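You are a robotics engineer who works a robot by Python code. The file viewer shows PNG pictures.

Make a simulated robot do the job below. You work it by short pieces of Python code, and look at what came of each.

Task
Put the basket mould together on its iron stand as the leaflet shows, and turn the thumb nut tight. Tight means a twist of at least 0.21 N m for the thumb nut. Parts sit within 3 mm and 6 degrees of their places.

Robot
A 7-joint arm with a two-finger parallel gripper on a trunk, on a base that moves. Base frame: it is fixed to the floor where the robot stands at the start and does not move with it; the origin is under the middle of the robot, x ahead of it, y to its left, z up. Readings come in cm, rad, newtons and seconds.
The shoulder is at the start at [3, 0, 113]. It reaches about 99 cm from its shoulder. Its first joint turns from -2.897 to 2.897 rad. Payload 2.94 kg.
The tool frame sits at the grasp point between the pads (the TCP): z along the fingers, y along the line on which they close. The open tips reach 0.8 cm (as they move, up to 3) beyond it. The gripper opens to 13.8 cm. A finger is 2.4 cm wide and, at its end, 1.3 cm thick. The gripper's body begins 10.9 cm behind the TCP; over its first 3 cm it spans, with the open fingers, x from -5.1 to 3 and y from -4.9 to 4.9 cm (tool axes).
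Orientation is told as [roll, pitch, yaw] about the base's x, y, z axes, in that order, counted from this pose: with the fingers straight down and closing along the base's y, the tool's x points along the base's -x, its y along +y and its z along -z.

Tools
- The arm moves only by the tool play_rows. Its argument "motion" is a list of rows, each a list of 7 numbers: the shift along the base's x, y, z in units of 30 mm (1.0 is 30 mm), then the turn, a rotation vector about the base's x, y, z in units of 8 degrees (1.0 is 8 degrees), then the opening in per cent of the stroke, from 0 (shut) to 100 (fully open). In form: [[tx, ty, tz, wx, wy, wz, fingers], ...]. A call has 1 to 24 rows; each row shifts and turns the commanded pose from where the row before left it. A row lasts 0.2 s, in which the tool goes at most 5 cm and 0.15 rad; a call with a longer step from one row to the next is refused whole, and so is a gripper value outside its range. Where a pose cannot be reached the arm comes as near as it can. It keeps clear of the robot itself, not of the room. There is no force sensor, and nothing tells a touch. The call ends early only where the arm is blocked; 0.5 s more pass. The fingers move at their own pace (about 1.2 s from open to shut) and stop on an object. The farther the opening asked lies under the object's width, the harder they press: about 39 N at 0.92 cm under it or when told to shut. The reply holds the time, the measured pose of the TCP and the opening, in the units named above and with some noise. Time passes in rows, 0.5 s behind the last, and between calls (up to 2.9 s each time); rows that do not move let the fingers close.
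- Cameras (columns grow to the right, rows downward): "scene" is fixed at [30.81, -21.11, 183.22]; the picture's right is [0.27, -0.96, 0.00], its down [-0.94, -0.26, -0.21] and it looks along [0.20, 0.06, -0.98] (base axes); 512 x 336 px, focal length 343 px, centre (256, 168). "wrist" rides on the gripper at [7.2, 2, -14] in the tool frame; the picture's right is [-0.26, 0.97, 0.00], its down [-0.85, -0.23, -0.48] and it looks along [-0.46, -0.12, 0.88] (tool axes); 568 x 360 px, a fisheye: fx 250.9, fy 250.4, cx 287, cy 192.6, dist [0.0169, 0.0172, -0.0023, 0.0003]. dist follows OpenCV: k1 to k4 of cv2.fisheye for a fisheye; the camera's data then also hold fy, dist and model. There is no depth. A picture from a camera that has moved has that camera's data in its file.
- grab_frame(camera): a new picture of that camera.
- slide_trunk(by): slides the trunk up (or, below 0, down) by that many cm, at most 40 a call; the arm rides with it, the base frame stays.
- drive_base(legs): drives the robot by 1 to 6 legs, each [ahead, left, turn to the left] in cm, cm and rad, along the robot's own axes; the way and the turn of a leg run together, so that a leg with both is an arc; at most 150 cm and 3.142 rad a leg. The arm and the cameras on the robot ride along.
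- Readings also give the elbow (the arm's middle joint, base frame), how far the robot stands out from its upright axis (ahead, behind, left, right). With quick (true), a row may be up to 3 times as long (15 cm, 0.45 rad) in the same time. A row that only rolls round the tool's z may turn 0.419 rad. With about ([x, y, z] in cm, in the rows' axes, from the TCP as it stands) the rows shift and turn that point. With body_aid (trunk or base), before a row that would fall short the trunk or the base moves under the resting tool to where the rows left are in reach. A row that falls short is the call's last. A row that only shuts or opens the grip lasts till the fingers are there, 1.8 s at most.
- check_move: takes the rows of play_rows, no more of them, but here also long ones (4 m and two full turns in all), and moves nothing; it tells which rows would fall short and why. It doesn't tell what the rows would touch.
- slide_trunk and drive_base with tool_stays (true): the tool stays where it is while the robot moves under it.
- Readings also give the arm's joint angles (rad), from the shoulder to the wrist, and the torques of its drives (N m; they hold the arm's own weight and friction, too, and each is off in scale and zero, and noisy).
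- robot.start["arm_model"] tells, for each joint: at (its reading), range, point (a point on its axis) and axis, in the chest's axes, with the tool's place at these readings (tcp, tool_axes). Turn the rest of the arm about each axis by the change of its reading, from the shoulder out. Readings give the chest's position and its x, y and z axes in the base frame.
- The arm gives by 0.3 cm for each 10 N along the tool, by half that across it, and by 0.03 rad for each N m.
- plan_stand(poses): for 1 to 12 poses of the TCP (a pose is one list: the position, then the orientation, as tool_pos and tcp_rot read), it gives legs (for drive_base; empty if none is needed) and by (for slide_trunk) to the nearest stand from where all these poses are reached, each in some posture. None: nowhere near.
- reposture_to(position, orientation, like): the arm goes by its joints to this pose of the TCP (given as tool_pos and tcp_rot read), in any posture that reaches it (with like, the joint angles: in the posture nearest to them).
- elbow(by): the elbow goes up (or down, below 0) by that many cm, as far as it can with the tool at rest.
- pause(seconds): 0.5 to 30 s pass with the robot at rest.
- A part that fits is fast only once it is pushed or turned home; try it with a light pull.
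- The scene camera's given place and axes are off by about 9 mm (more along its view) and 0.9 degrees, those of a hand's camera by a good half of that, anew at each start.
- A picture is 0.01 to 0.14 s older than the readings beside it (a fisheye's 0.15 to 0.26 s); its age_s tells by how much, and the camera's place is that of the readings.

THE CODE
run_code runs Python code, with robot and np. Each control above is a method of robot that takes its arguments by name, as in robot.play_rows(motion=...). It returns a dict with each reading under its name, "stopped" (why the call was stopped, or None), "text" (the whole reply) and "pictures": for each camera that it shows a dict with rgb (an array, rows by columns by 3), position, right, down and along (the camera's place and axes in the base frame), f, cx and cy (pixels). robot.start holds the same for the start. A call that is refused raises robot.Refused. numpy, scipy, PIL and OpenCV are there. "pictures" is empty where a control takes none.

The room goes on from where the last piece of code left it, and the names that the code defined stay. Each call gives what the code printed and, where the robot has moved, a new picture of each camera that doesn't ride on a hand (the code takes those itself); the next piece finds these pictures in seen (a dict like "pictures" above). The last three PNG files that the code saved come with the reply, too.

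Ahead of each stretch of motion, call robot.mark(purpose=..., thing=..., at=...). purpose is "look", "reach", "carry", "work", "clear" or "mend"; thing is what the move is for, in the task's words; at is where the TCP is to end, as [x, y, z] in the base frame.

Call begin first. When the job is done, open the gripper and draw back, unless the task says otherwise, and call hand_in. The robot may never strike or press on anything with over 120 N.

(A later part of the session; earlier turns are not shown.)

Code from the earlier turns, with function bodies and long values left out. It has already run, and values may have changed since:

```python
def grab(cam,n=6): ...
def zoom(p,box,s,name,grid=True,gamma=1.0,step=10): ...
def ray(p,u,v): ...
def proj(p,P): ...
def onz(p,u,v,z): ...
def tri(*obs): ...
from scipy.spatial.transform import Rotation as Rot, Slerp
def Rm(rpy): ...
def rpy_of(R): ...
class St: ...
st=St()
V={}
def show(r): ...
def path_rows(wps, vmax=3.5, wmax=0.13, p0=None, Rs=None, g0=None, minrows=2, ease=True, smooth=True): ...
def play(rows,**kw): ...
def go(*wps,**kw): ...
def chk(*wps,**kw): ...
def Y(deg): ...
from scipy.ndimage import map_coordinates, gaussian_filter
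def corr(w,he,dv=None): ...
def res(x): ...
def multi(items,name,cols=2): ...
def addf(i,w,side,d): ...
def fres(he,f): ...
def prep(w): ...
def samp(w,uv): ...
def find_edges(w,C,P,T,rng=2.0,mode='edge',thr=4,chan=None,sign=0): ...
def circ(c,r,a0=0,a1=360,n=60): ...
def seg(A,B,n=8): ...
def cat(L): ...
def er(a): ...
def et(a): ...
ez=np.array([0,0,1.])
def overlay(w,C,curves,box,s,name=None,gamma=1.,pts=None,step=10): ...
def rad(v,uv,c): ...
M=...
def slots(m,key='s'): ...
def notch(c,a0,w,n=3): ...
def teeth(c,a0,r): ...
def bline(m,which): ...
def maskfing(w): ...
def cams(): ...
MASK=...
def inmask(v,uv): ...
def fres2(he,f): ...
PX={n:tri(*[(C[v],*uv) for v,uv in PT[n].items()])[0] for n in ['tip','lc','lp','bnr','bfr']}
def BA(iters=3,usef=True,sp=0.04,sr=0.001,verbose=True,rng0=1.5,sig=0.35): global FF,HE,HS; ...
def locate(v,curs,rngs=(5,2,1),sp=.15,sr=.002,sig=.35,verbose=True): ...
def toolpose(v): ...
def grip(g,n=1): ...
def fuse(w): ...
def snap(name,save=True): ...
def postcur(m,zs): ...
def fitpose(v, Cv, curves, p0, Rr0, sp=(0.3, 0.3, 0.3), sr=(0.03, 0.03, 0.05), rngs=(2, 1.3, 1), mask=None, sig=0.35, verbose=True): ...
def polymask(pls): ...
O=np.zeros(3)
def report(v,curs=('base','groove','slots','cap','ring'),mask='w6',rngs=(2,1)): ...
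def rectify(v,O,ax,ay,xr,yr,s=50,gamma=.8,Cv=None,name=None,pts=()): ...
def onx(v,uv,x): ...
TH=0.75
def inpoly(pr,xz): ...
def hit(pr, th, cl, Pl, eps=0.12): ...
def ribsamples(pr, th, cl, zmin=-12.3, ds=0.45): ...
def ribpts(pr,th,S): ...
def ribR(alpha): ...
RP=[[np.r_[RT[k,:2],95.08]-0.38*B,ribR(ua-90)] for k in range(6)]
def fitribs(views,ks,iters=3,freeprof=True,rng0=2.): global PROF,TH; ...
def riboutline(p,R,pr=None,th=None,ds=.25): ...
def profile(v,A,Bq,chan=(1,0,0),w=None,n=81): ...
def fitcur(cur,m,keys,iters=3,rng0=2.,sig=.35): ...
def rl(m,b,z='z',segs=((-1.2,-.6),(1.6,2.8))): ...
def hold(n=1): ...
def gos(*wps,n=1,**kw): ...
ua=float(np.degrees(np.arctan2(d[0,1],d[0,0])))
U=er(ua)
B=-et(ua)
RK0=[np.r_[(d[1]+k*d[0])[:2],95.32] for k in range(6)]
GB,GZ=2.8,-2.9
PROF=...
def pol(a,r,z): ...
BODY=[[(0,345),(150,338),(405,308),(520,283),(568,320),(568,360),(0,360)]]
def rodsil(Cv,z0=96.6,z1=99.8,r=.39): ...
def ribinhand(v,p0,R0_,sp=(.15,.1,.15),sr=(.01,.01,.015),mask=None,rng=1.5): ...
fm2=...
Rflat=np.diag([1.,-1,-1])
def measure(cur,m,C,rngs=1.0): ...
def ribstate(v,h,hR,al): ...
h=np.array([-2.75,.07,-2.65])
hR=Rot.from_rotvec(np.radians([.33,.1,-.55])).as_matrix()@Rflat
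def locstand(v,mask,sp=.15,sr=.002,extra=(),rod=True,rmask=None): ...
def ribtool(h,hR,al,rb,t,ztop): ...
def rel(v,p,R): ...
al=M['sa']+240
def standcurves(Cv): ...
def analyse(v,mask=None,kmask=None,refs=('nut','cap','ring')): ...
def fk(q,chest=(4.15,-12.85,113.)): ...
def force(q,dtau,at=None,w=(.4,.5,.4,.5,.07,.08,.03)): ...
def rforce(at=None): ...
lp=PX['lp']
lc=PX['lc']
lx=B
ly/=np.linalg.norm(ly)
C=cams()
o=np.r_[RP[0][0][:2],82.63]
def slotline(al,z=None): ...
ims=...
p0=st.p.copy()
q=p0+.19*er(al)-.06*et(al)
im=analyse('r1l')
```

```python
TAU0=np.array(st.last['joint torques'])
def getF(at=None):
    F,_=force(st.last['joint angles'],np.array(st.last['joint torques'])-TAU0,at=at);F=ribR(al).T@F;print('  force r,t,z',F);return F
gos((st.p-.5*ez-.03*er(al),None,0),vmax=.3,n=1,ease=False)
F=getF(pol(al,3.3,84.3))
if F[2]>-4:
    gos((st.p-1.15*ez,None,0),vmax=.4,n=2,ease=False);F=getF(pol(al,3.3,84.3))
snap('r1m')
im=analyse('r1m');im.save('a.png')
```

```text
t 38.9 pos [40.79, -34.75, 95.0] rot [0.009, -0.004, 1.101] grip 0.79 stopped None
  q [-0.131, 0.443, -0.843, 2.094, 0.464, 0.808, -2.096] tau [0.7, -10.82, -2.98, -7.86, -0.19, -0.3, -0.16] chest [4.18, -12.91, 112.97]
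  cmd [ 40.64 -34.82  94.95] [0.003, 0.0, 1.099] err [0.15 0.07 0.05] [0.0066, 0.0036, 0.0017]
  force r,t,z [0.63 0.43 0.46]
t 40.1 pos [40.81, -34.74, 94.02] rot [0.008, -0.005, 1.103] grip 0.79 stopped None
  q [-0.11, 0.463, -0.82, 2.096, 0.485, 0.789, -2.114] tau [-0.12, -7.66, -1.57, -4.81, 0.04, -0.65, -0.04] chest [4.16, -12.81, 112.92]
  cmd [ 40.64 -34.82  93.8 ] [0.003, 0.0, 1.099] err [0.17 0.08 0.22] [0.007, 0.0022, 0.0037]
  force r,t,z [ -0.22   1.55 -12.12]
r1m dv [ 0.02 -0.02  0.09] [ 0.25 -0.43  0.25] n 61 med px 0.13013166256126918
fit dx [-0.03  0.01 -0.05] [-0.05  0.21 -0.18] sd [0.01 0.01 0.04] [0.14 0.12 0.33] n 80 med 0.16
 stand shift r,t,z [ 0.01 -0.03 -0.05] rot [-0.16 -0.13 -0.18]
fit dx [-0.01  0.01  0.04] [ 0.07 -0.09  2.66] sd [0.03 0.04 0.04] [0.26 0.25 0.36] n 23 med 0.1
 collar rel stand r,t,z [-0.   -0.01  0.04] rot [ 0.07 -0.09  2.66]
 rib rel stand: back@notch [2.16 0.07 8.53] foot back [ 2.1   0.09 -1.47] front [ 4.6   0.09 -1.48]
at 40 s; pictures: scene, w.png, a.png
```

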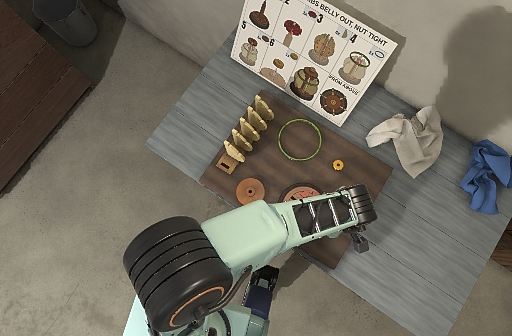

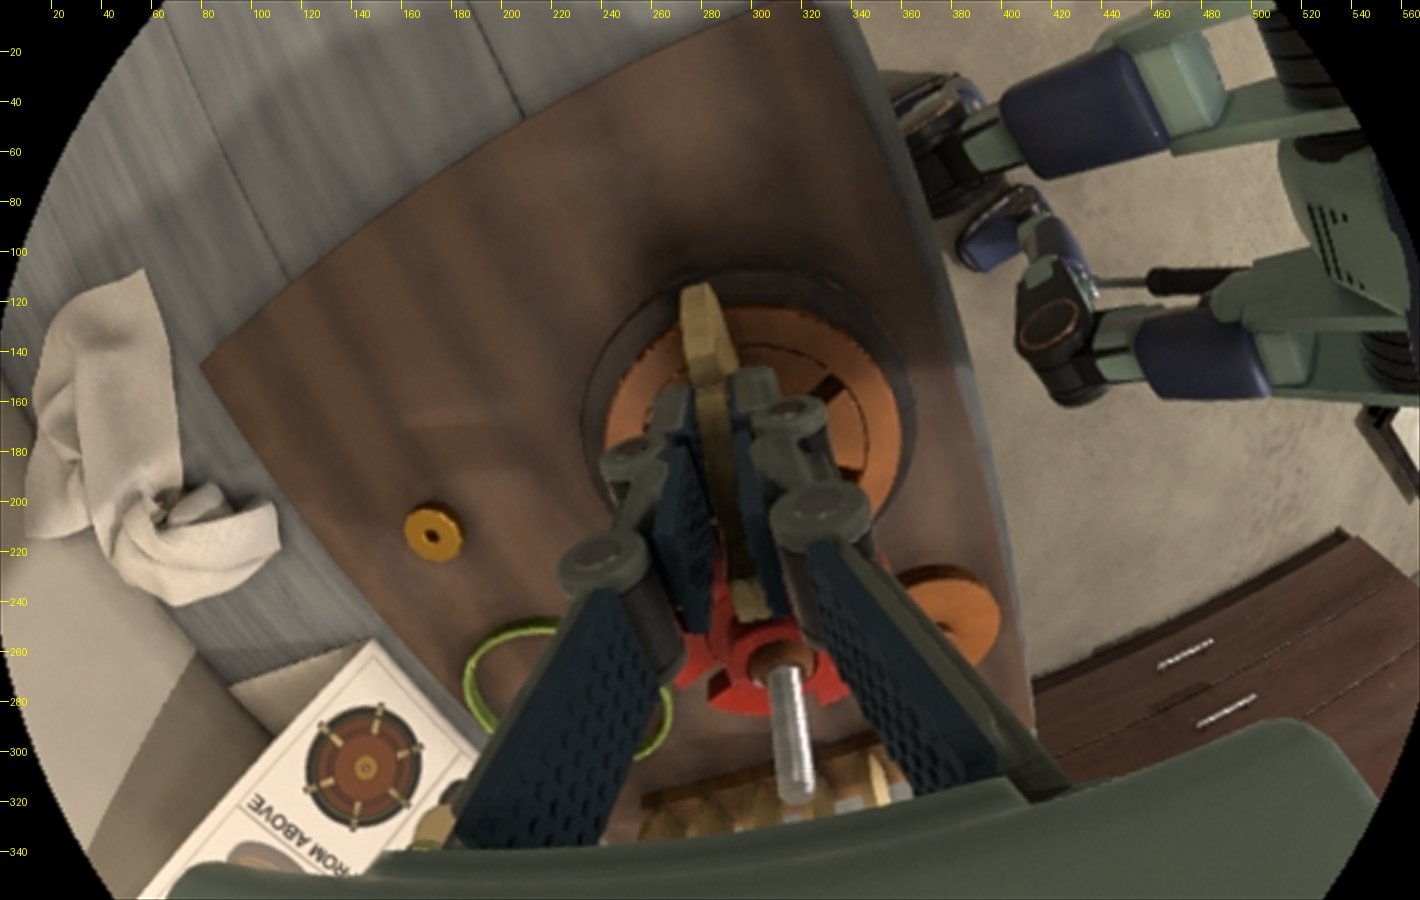

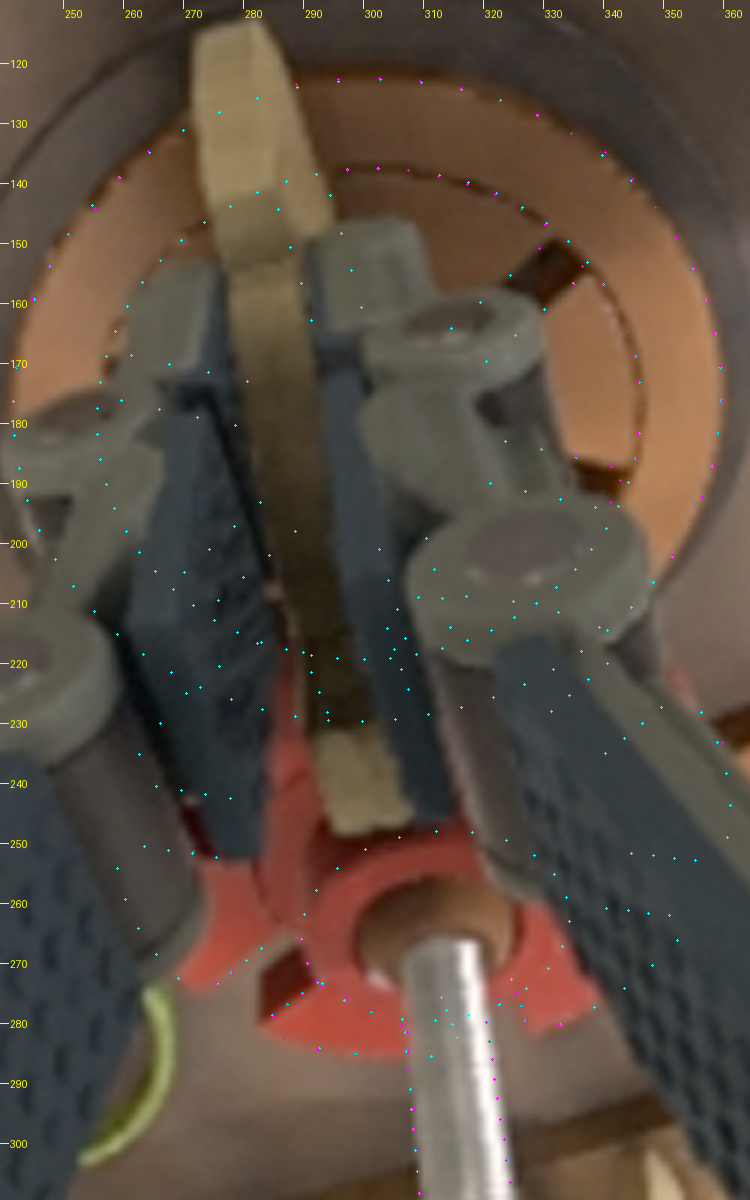

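```python
robot.mark(purpose='clear',thing='rib 1',at=[40.6,-34.8,103.5])
play([[*(-.07*et(al)/3)[:2],.22/3,0,0,0,0],[0,0,0,0,0,0,15]])
p0=st.p.copy()
robot.mark(purpose='reach',thing='rib 2',at=(RK0[1]+GB*B+GZ*ez).round(1).tolist())
gos((p0+[0,0,5],None,15),(p0+[.3,1,9.8],Y(64),15),(np.array([42.5,-29.5,105]),Y(66),15),(np.array([44.5,-24.5,104.5]),Y(68),14),n=2)
snap('k1');V['S1']=seen['scene']
zoom(V['k1'],(215,10,375,170),8,'b.png',gamma=.8)
```

```text
t 40.8 pos [40.67, -34.81, 94.04] rot [0.002, 0.0, 1.103] grip 2.1 stopped None
  q [-0.117, 0.456, -0.824, 2.108, 0.48, 0.771, -2.11] tau [-0.61, -11.86, -2.88, -6.84, -0.1, -0.06, -0.09] chest [4.28, -12.81, 112.88]
  cmd [ 40.58 -34.79  94.02] [0.003, 0.0, 1.099] err [ 0.09 -0.02  0.02] [-0.0001, -0.0009, 0.0037]
t 43.1 pos [44.66, -24.46, 104.61] rot [0.005, -0.001, 1.186] grip 1.99 stopped None
  q [-0.52, 0.215, -0.92, 2.018, 0.204, 1.009, -1.679] tau [0.34, -8.16, -1.28, -8.87, 0.06, 0.14, -0.18] chest [4.3, -12.81, 112.87]
  cmd [ 44.5 -24.5 104.5] [0.0, 0.0, 1.187] err [0.16 0.04 0.11] [0.0028, 0.0043, -0.0008]
at 43 s; pictures: scene, w.png, b.png
```

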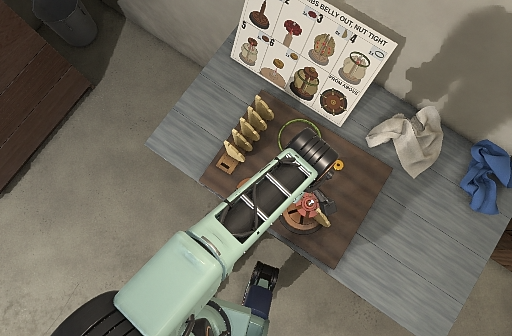

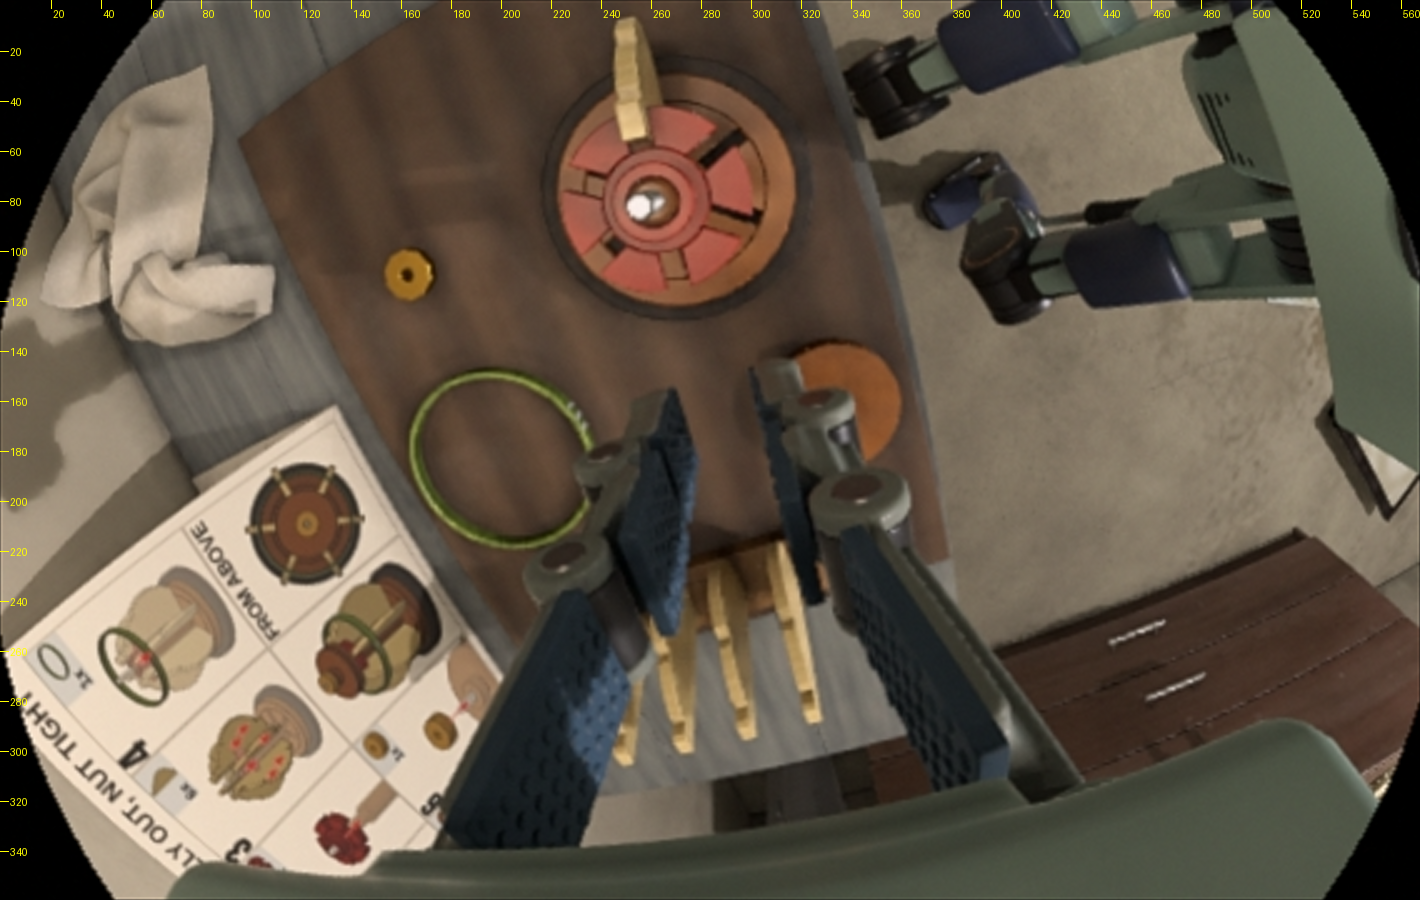

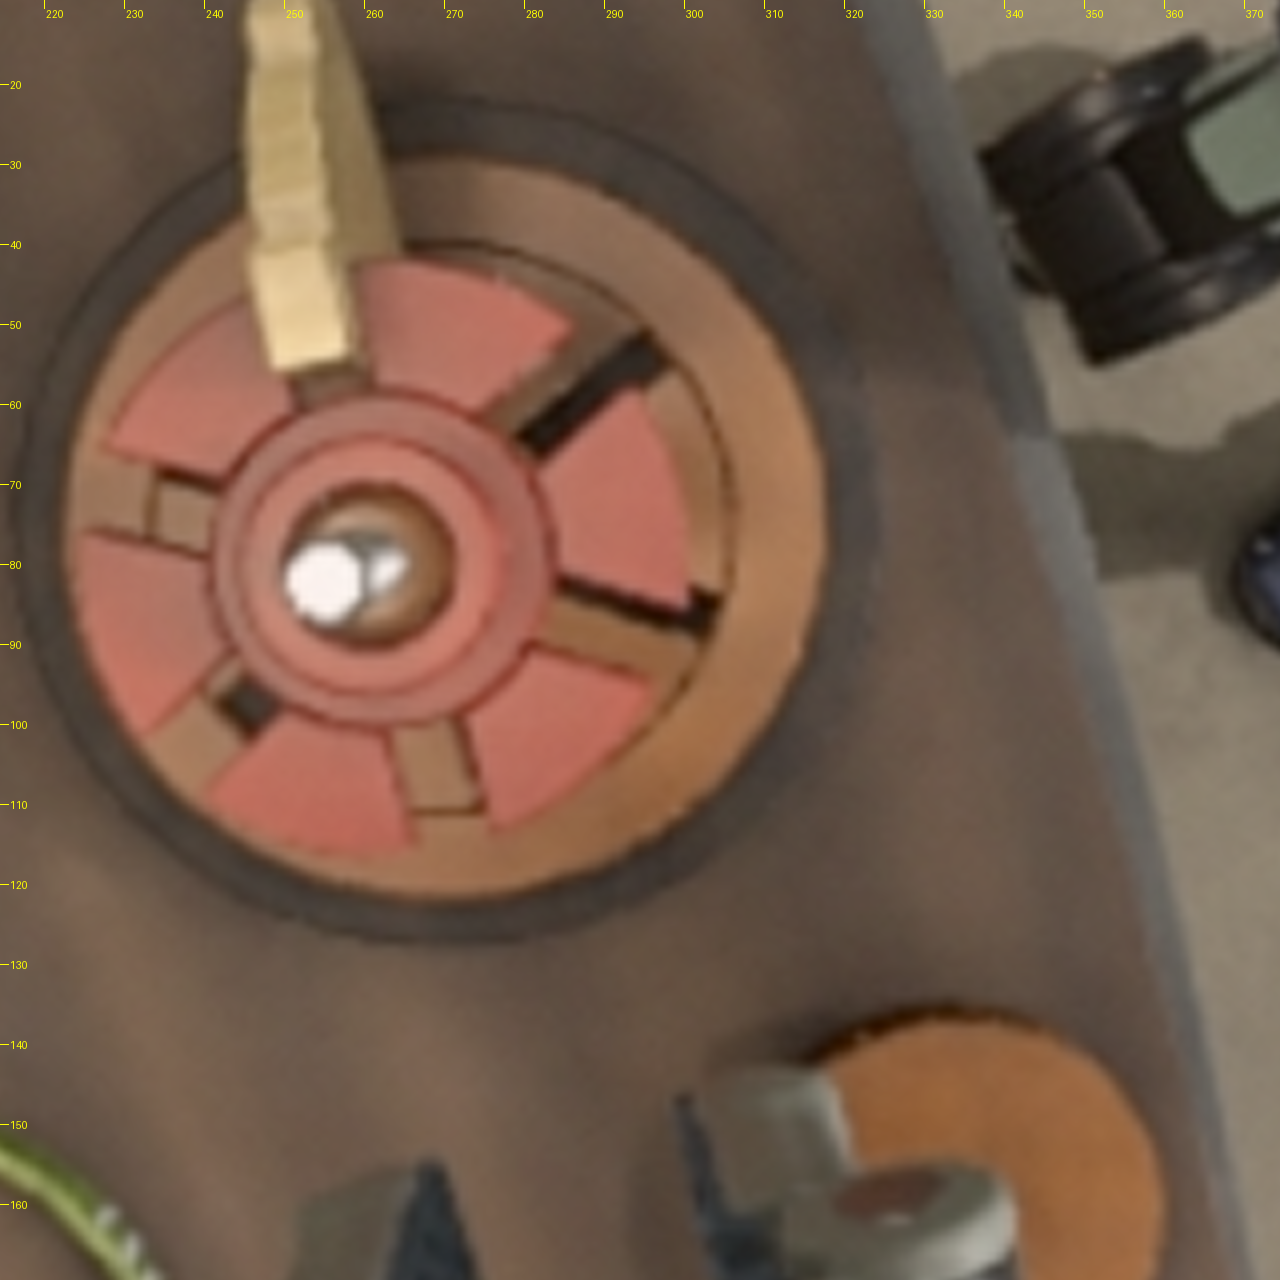

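```python
OM=[[(245,158),(271,152),(281,188),(270,260),(262,300),(240,345),(160,345),(205,225),(229,178)],[(297,143),(320,141),(365,200),(425,320),(365,320),(315,240)]]+BODY
MASK['k1']=OM
Cv=locate('k1',('nut','cap','ring'),rngs=(2,1),sp=.07,sr=.0012)
c=np.array([M['sx'],M['sy'],M['sz']])
cm=polymask([[(243,5),(258,5),(266,40),(288,48),(302,80),(298,98),(278,116),(255,120),(238,112),(222,90),(222,64),(243,42)]])
sc_=standcurves(Cv)
sp_,sR,E=fitpose('k1',Cv,sc_[:2],c,np.eye(3),sp=(.3,.3,.1),sr=(.001,.001,.0001),mask=cm)
print('stand',sp_)
RGB=[1,-1.6,.6]
collar3=[(teeth(O,0,3.41),dict(chan=RGB,thr=2)),(notch(O,0,M['rw'],5),dict(chan=RGB,thr=2)),(circ(O,1.9,n=30),dict(mode='dark',thr=2,rng=1.2)),(circ([0,0,1.18],1.42,n=30),dict(mode='dark',thr=2,rng=1.2))]
k0=np.r_[sp_[:2],94.95];kR0=Rot.from_euler('z',M['sa'],degrees=True).as_matrix()
kp,kR,E2=fitpose('k1',Cv,collar3,k0,kR0,sp=(.15,.15,.2),sr=(.003,.003,.06),mask=polymask([[(243,5),(258,5),(263,56),(248,58)]]))
print('collar',kp,'rel',ribR(al).T@(kp-k0))
p0_=np.r_[sp_[:2],96.9]+2.15*er(al);cl=ribR(al).T@(Cv['position']-p0_);S=ribsamples(PROF,.8,cl,ds=.3);P,T=ribpts(PROF,.8,S)
keep=(P[:,2]>-1.8)|(P[:,0]>3);
rp,rR,E3=fitpose('k1',Cv,[((P[keep],T[keep]),dict(chan=[0,1,-.5],thr=4))],p0_,ribR(al),sp=(.2,.2,.1),sr=(.01,.01,.015))
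print('rib',ribR(al).T@(rp-np.r_[sp_[:2],0]),np.degrees(Rot.from_matrix(ribR(al).T@rR).as_rotvec()))
print('tip',onz(Cv,255.2,82.3,100.1))
overlay(V['k1'],Cv,[x[0][0]@sR.T+sp_ for x in sc_]+[x[0][0]@kR.T+kp for x in collar3]+[P@rR.T+rp],(215,0,330,130),11,'a.png',pts=np.r_[E,E2,E3])
rectify('k1',kp,er(al),et(al),(-4,5),(-4,4),130,Cv=Cv,name='b.png')
```

```text
k1 dv [-0.05  0.   -0.02] [-0.1   0.52  0.86] n 85 med px 0.1122564554777038
fit dx [ 0.    0.01 -0.04] [ 0.  0. -0.] sd [0.01 0.01 0.05] [0.06 0.06 0.01] n 64 med 0.13
stand [ 42.86 -30.31  84.28]
fit dx [0.05 0.01 0.05] [-0.04 -0.03  2.03] sd [0.01 0.   0.04] [0.17 0.17 0.11] n 138 med 0.2
collar [ 42.92 -30.3   95.  ] rel [-0.03  0.04  0.05]
fit dx [ 0.02 -0.17 -0.03] [ 0.89 -0.19 -0.16] sd [0.02 0.03 0.1 ] [0.25 0.18 0.35] n 54 med 0.14
rib [ 2.29  0.09 96.87] [-0.22  0.88 -0.16]
tip [ 42.91 -30.35 100.1 ]
at 43 s; pictures: a.png, b.png
```

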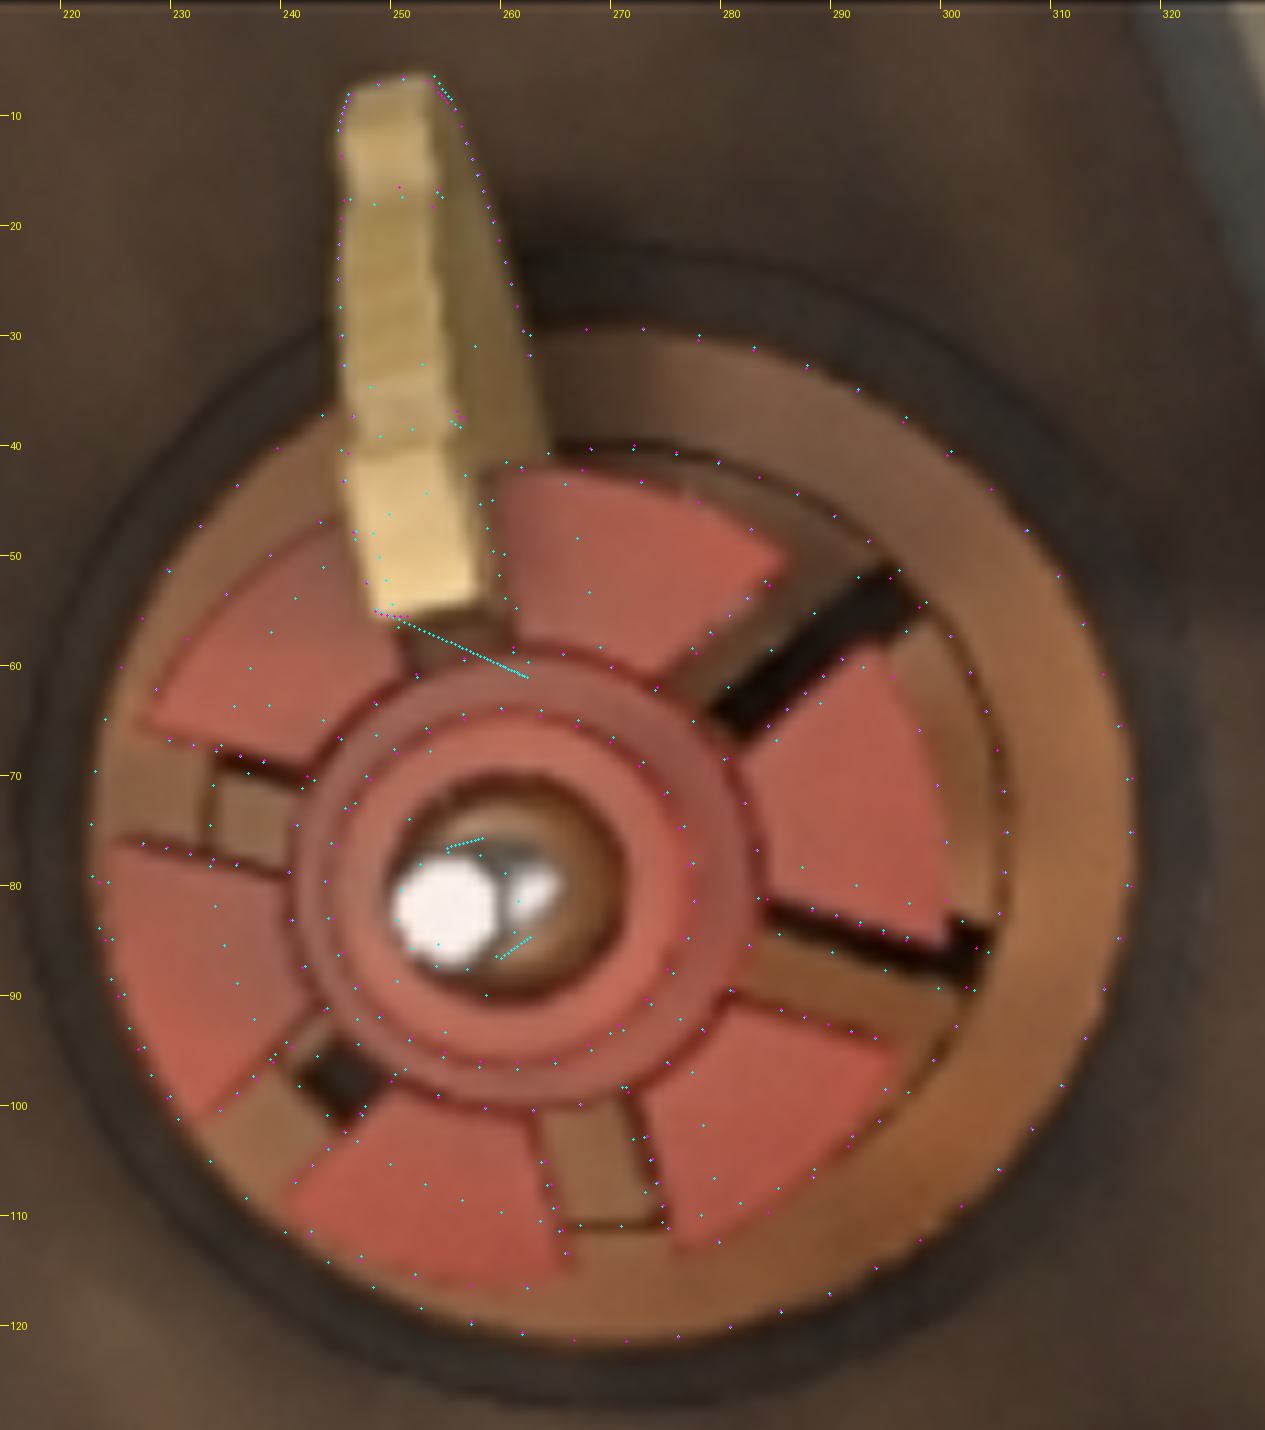

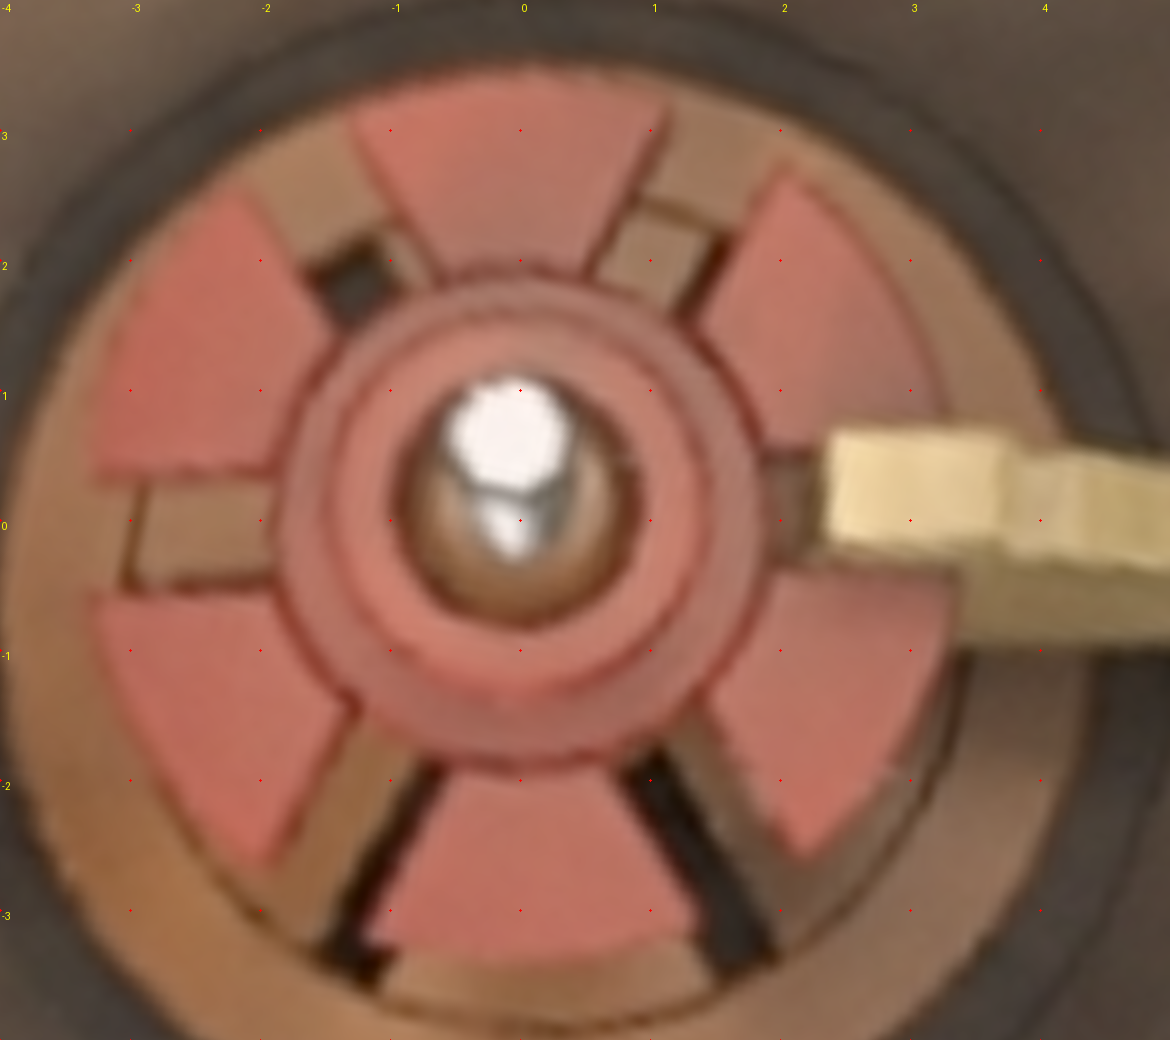

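```python
M.update(sx=float(sp_[0]),sy=float(sp_[1]));Cs=np.array([M['sx'],M['sy'],0])
M.update(kx=float(kp[0]),ky=float(kp[1]),kz=95.0,ka=M['sa']+2.03)
def gpos(k,flip=False): return RP[k][0]*[1,1,0]+GB*B+92.5*ez
def chkl(wps):
    rows=[];p,R=st.p,st.R
    for q,Q in wps:
        rows.append([*((np.array(q)-p)/3),*(np.degrees(Rot.from_matrix(Q@R.T).as_rotvec())/8),0]);p,R=np.array(q),Q
    print(robot.check_move(motion=[[float(x) for x in r] for r in rows])['text'])
a2=M['sa']+300
chkl([(gpos(1)+7*ez,Y(72.7)),(gpos(1),Y(72.7)),(gpos(1)+5*ez,Y(72.7)),(pol(20,12,97.6),Y(95)),(pol(330,8.5,97.6),Y(115)),(pol(a2,6.7,96.4),Y(a2-180)),(pol(a2,4.9,96),Y(a2-180)),(pol(a2,4.9,93.8),Y(a2-180)),(pol(a2,4.9,104),Y(a2-180))])
G=gpos(1)
gos((G+[-2,-5,10],Y(72),14),(G+[-.1,-.2,7],Y(ua+90),14),n=1)
snap('r2a')
```

```text
every row is in reach
t 45.1 pos [51.94, -7.57, 99.46] rot [0.002, 0.002, 1.271] grip 1.99 stopped None
  q [-0.719, 0.447, -0.747, 1.89, 0.368, 0.949, -1.466] tau [0.32, -13.31, -2.37, -7.82, 0.08, -0.03, -0.17] chest [4.11, -12.84, 112.98]
  cmd [51.87 -7.74 99.5 ] [0.0, 0.0, 1.27] err [ 0.07  0.17 -0.04] [-0.0013, 0.0025, 0.0012]
at 45 s; pictures: scene, w.png
```

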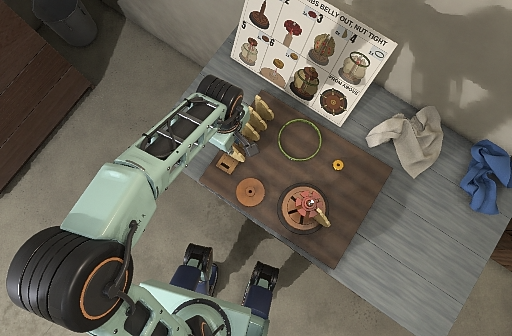

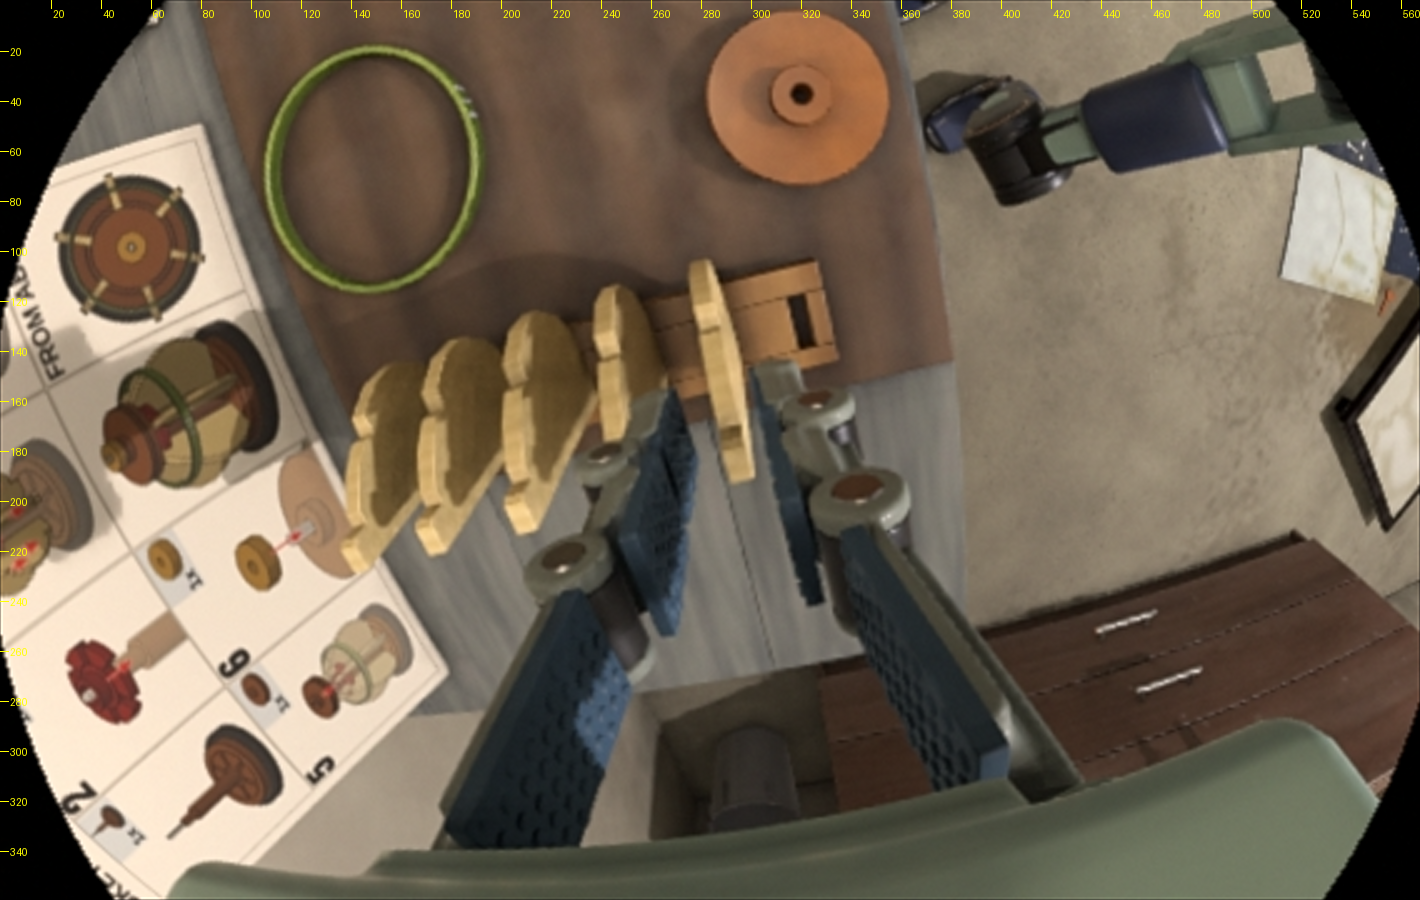

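```python
RPN=[[RP[k][0].copy(),RP[k][1].copy()] for k in range(6)]
def ribfit(v,Cv,p0,R0_,mask,sp=(.1,.1,.03),sr=(.008,.008,.008),others=()):
    cl=R0_.T@(Cv['position']-p0);S=ribsamples(PROF,TH,cl,ds=.3);P,T=ribpts(PROF,TH,S)
    vis=np.ones(len(P),bool)
    for p2,R2 in others: vis&=~hit(PROF*[1.03,1]+[-.08,.15],TH+.2,R2.T@(Cv['position']-p2),(P@R0_.T+p0-p2)@R2)
    return fitpose(v,Cv,[((P[vis],T[vis]),dict(chan=[1,.6,-1],thr=5))],p0,R0_,sp=sp,sr=sr,rngs=(1.8,1.2,1),mask=polymask(mask))
def atrack(v,k,refs=('cap','chole','ring')):
    MASK[v]=OM;Cv=locate(v,refs,rngs=(2,1),sp=.07,sr=.0012)
    rp,rR,E=ribfit(v,Cv,*RP[k],OM,others=RP[k+1:])
    p,R=toolpose(v);hh,hhR=R.T@(rp-p),R.T@rR
    print('vis-cmd',p-V[v]['cp'],'rib in tool',hh,np.degrees(Rot.from_matrix(hhR@Rflat.T).as_rotvec()))
    return rp,rR,hh,hhR
rp,rR,hh,hhR=atrack('r2a',1)
def grasp_from(v,rp,rR,yaw):
    p,R=toolpose(v);g=rp+rR@[GB,0,GZ+.1];return V[v]['cp']+g-p
G=grasp_from('r2a',rp,rR,ua+90);print(G)
gos((G+[0,0,5],Y(ua+90.2),14),(G,Y(ua+90.2),14),vmax=2)
snap('r2b');rp,rR,hh,hhR=atrack('r2b',1)
overlay(V['r2b'],cams()['r2b'],[riboutline(rp,rR)],(200,90,380,270),6,'a.png')
```

```text
r2a dv [0.01 0.03 0.14] [-0.02  0.28 -0.44] n 100 med px 0.11279451008482191
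fit dx [0.05 0.03 0.01] [-0.29  0.39 -0.37] sd [0.01 0.02 0.03] [0.2  0.1  0.11] n 90 med 0.14
vis-cmd [0.02 0.21 0.04] rib in tool [-2.86 -0.11  4.2 ] [-0.12 -0.13 -0.19]
[51.99 -7.72 92.49]
t 46.8 pos [52.15, -7.59, 92.35] rot [0.002, 0.0, 1.271] grip 1.99 stopped None
  q [-0.627, 0.565, -0.642, 1.939, 0.469, 0.791, -1.546] tau [-0.22, -14.87, -2.6, -7.04, 0.07, -0.05, -0.16] chest [4.11, -12.84, 112.98]
  cmd [51.99 -7.72 92.49] [0.0, 0.0, 1.273] err [ 0.16  0.13 -0.14] [0.0006, 0.0019, -0.0023]
r2b dv [0.05 0.05 0.01] [ 0.33 -0.34 -0.79] n 88 med px 0.13077357612917437
fit dx [0.03 0.01 0.  ] [-0.2   0.23 -0.41] sd [0.01 0.03 0.03] [0.18 0.09 0.09] n 86 med 0.12
vis-cmd [ 0.15  0.17 -0.11] rib in tool [-2.77  0.14 -2.94] [-0.   -0.15 -0.13]
at 47 s; pictures: scene, w.png, a.png
```

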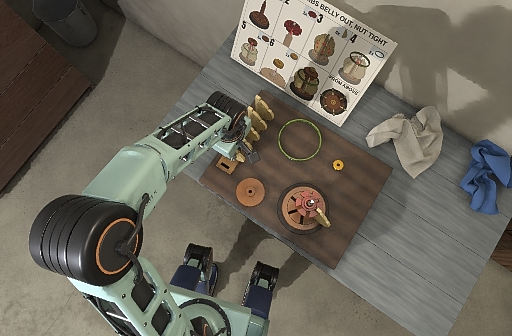

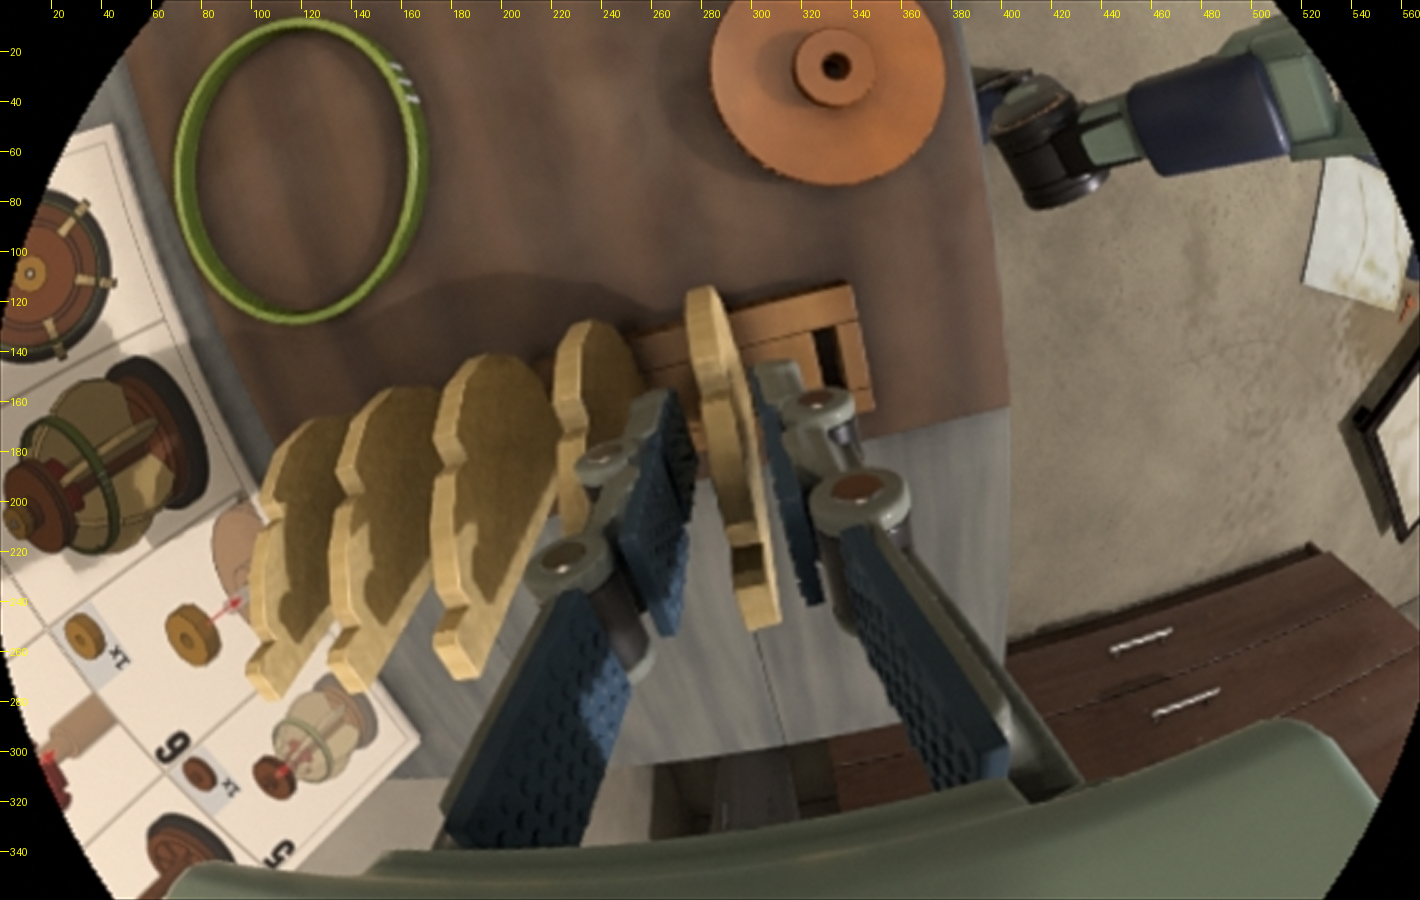

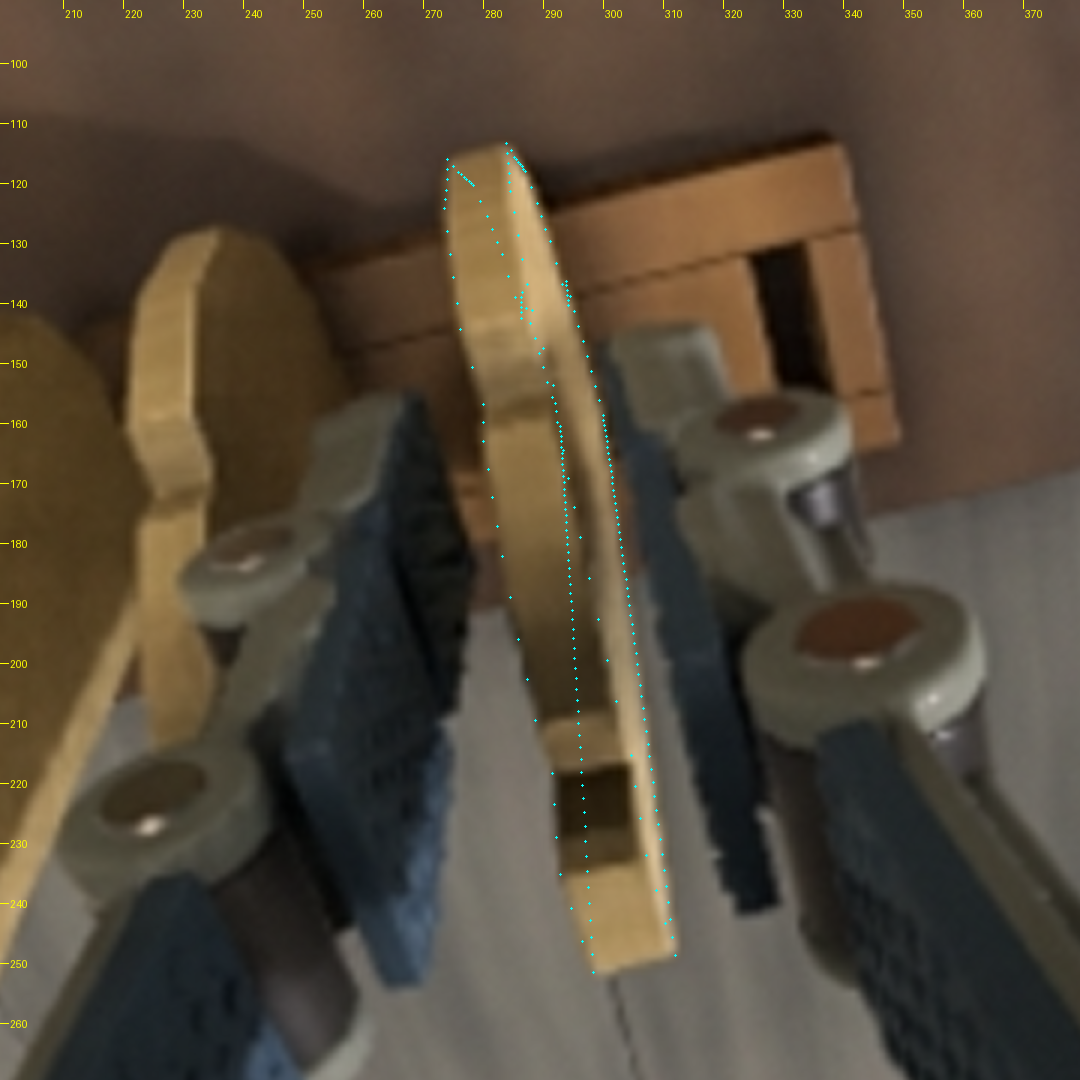

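```python
grip(0);snap('r2c',False)
h,hR,E=ribinhand('r2c',hh*[1,.4,1],hhR,sp=(.04,.1,.04),sr=(.008,.004,.01),mask=fm2);print(h,np.degrees(Rot.from_matrix(hR@Rflat.T).as_rotvec()))
al=M['sa']+300
def notch_t(al): return float((np.array([M['kx'],M['ky'],0])-Cs)@et(al)+3.3*np.radians(M['ka']-M['sa']))
print('notch t',notch_t(al))
pf,Rf=ribtool(h,hR,al,3.75,notch_t(al)-.08,98.9)
robot.mark(purpose='carry',thing='rib 2',at=pol(al,4.9,94).round(1).tolist())
p0=st.p.copy()
gos((p0+[0,0,2.7],None,0),(p0+2*B+[0,0,4.4],None,0),(p0+7.5*B+[0,0,4.9],Y(76),0),(pol(35,12.5,97.4),Y(87),0),(pol(0,9.5,97.4),Y(100),0),(pol(332,8.3,97.2),Y(114),0),(pol(al+6,7.6,96.6),Rf,0),(pf+.5*er(al)+.1*ez,Rf,0),(pf,Rf,0),vmax=3,n=2)
snap('r2d')
```

```text
t 47.5 pos [52.14, -7.58, 92.34] rot [0.002, 0.0, 1.271] grip 0.78 stopped None
  q [-0.627, 0.565, -0.642, 1.939, 0.469, 0.791, -1.546] tau [-0.12, -14.24, -2.83, -7.24, -0.02, 0.02, -0.14] chest [4.12, -12.84, 112.98]
  cmd [51.99 -7.72 92.49] [0.0, 0.0, 1.273] err [ 0.15  0.14 -0.15] [0.0006, 0.0019, -0.0023]
fit dx [-0.02 -0.1  -0.04] [-0.66  0.06 -0.16] sd [0.02 0.01 0.03] [0.11 0.16 0.21] n 49 med 0.12
[-2.79 -0.04 -2.98] [-0.66 -0.09 -0.29]
notch t 0.16679920845413765
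t 51.0 pos [46.69, -35.65, 95.96] rot [-0.005, 0.002, 2.157] grip 0.78 stopped None
  q [0.157, 0.45, -0.457, 1.913, 0.271, 0.833, -2.911] tau [0.17, -14.03, -1.23, -8.24, 0.1, 0.1, -0.16] chest [4.12, -12.86, 112.98]
  cmd [ 46.56 -35.71  95.93] [-0.012, 0.002, 2.155] err [0.13 0.06 0.03] [-0.004, 0.0052, 0.0018]
at 51 s; pictures: scene, w.png
```

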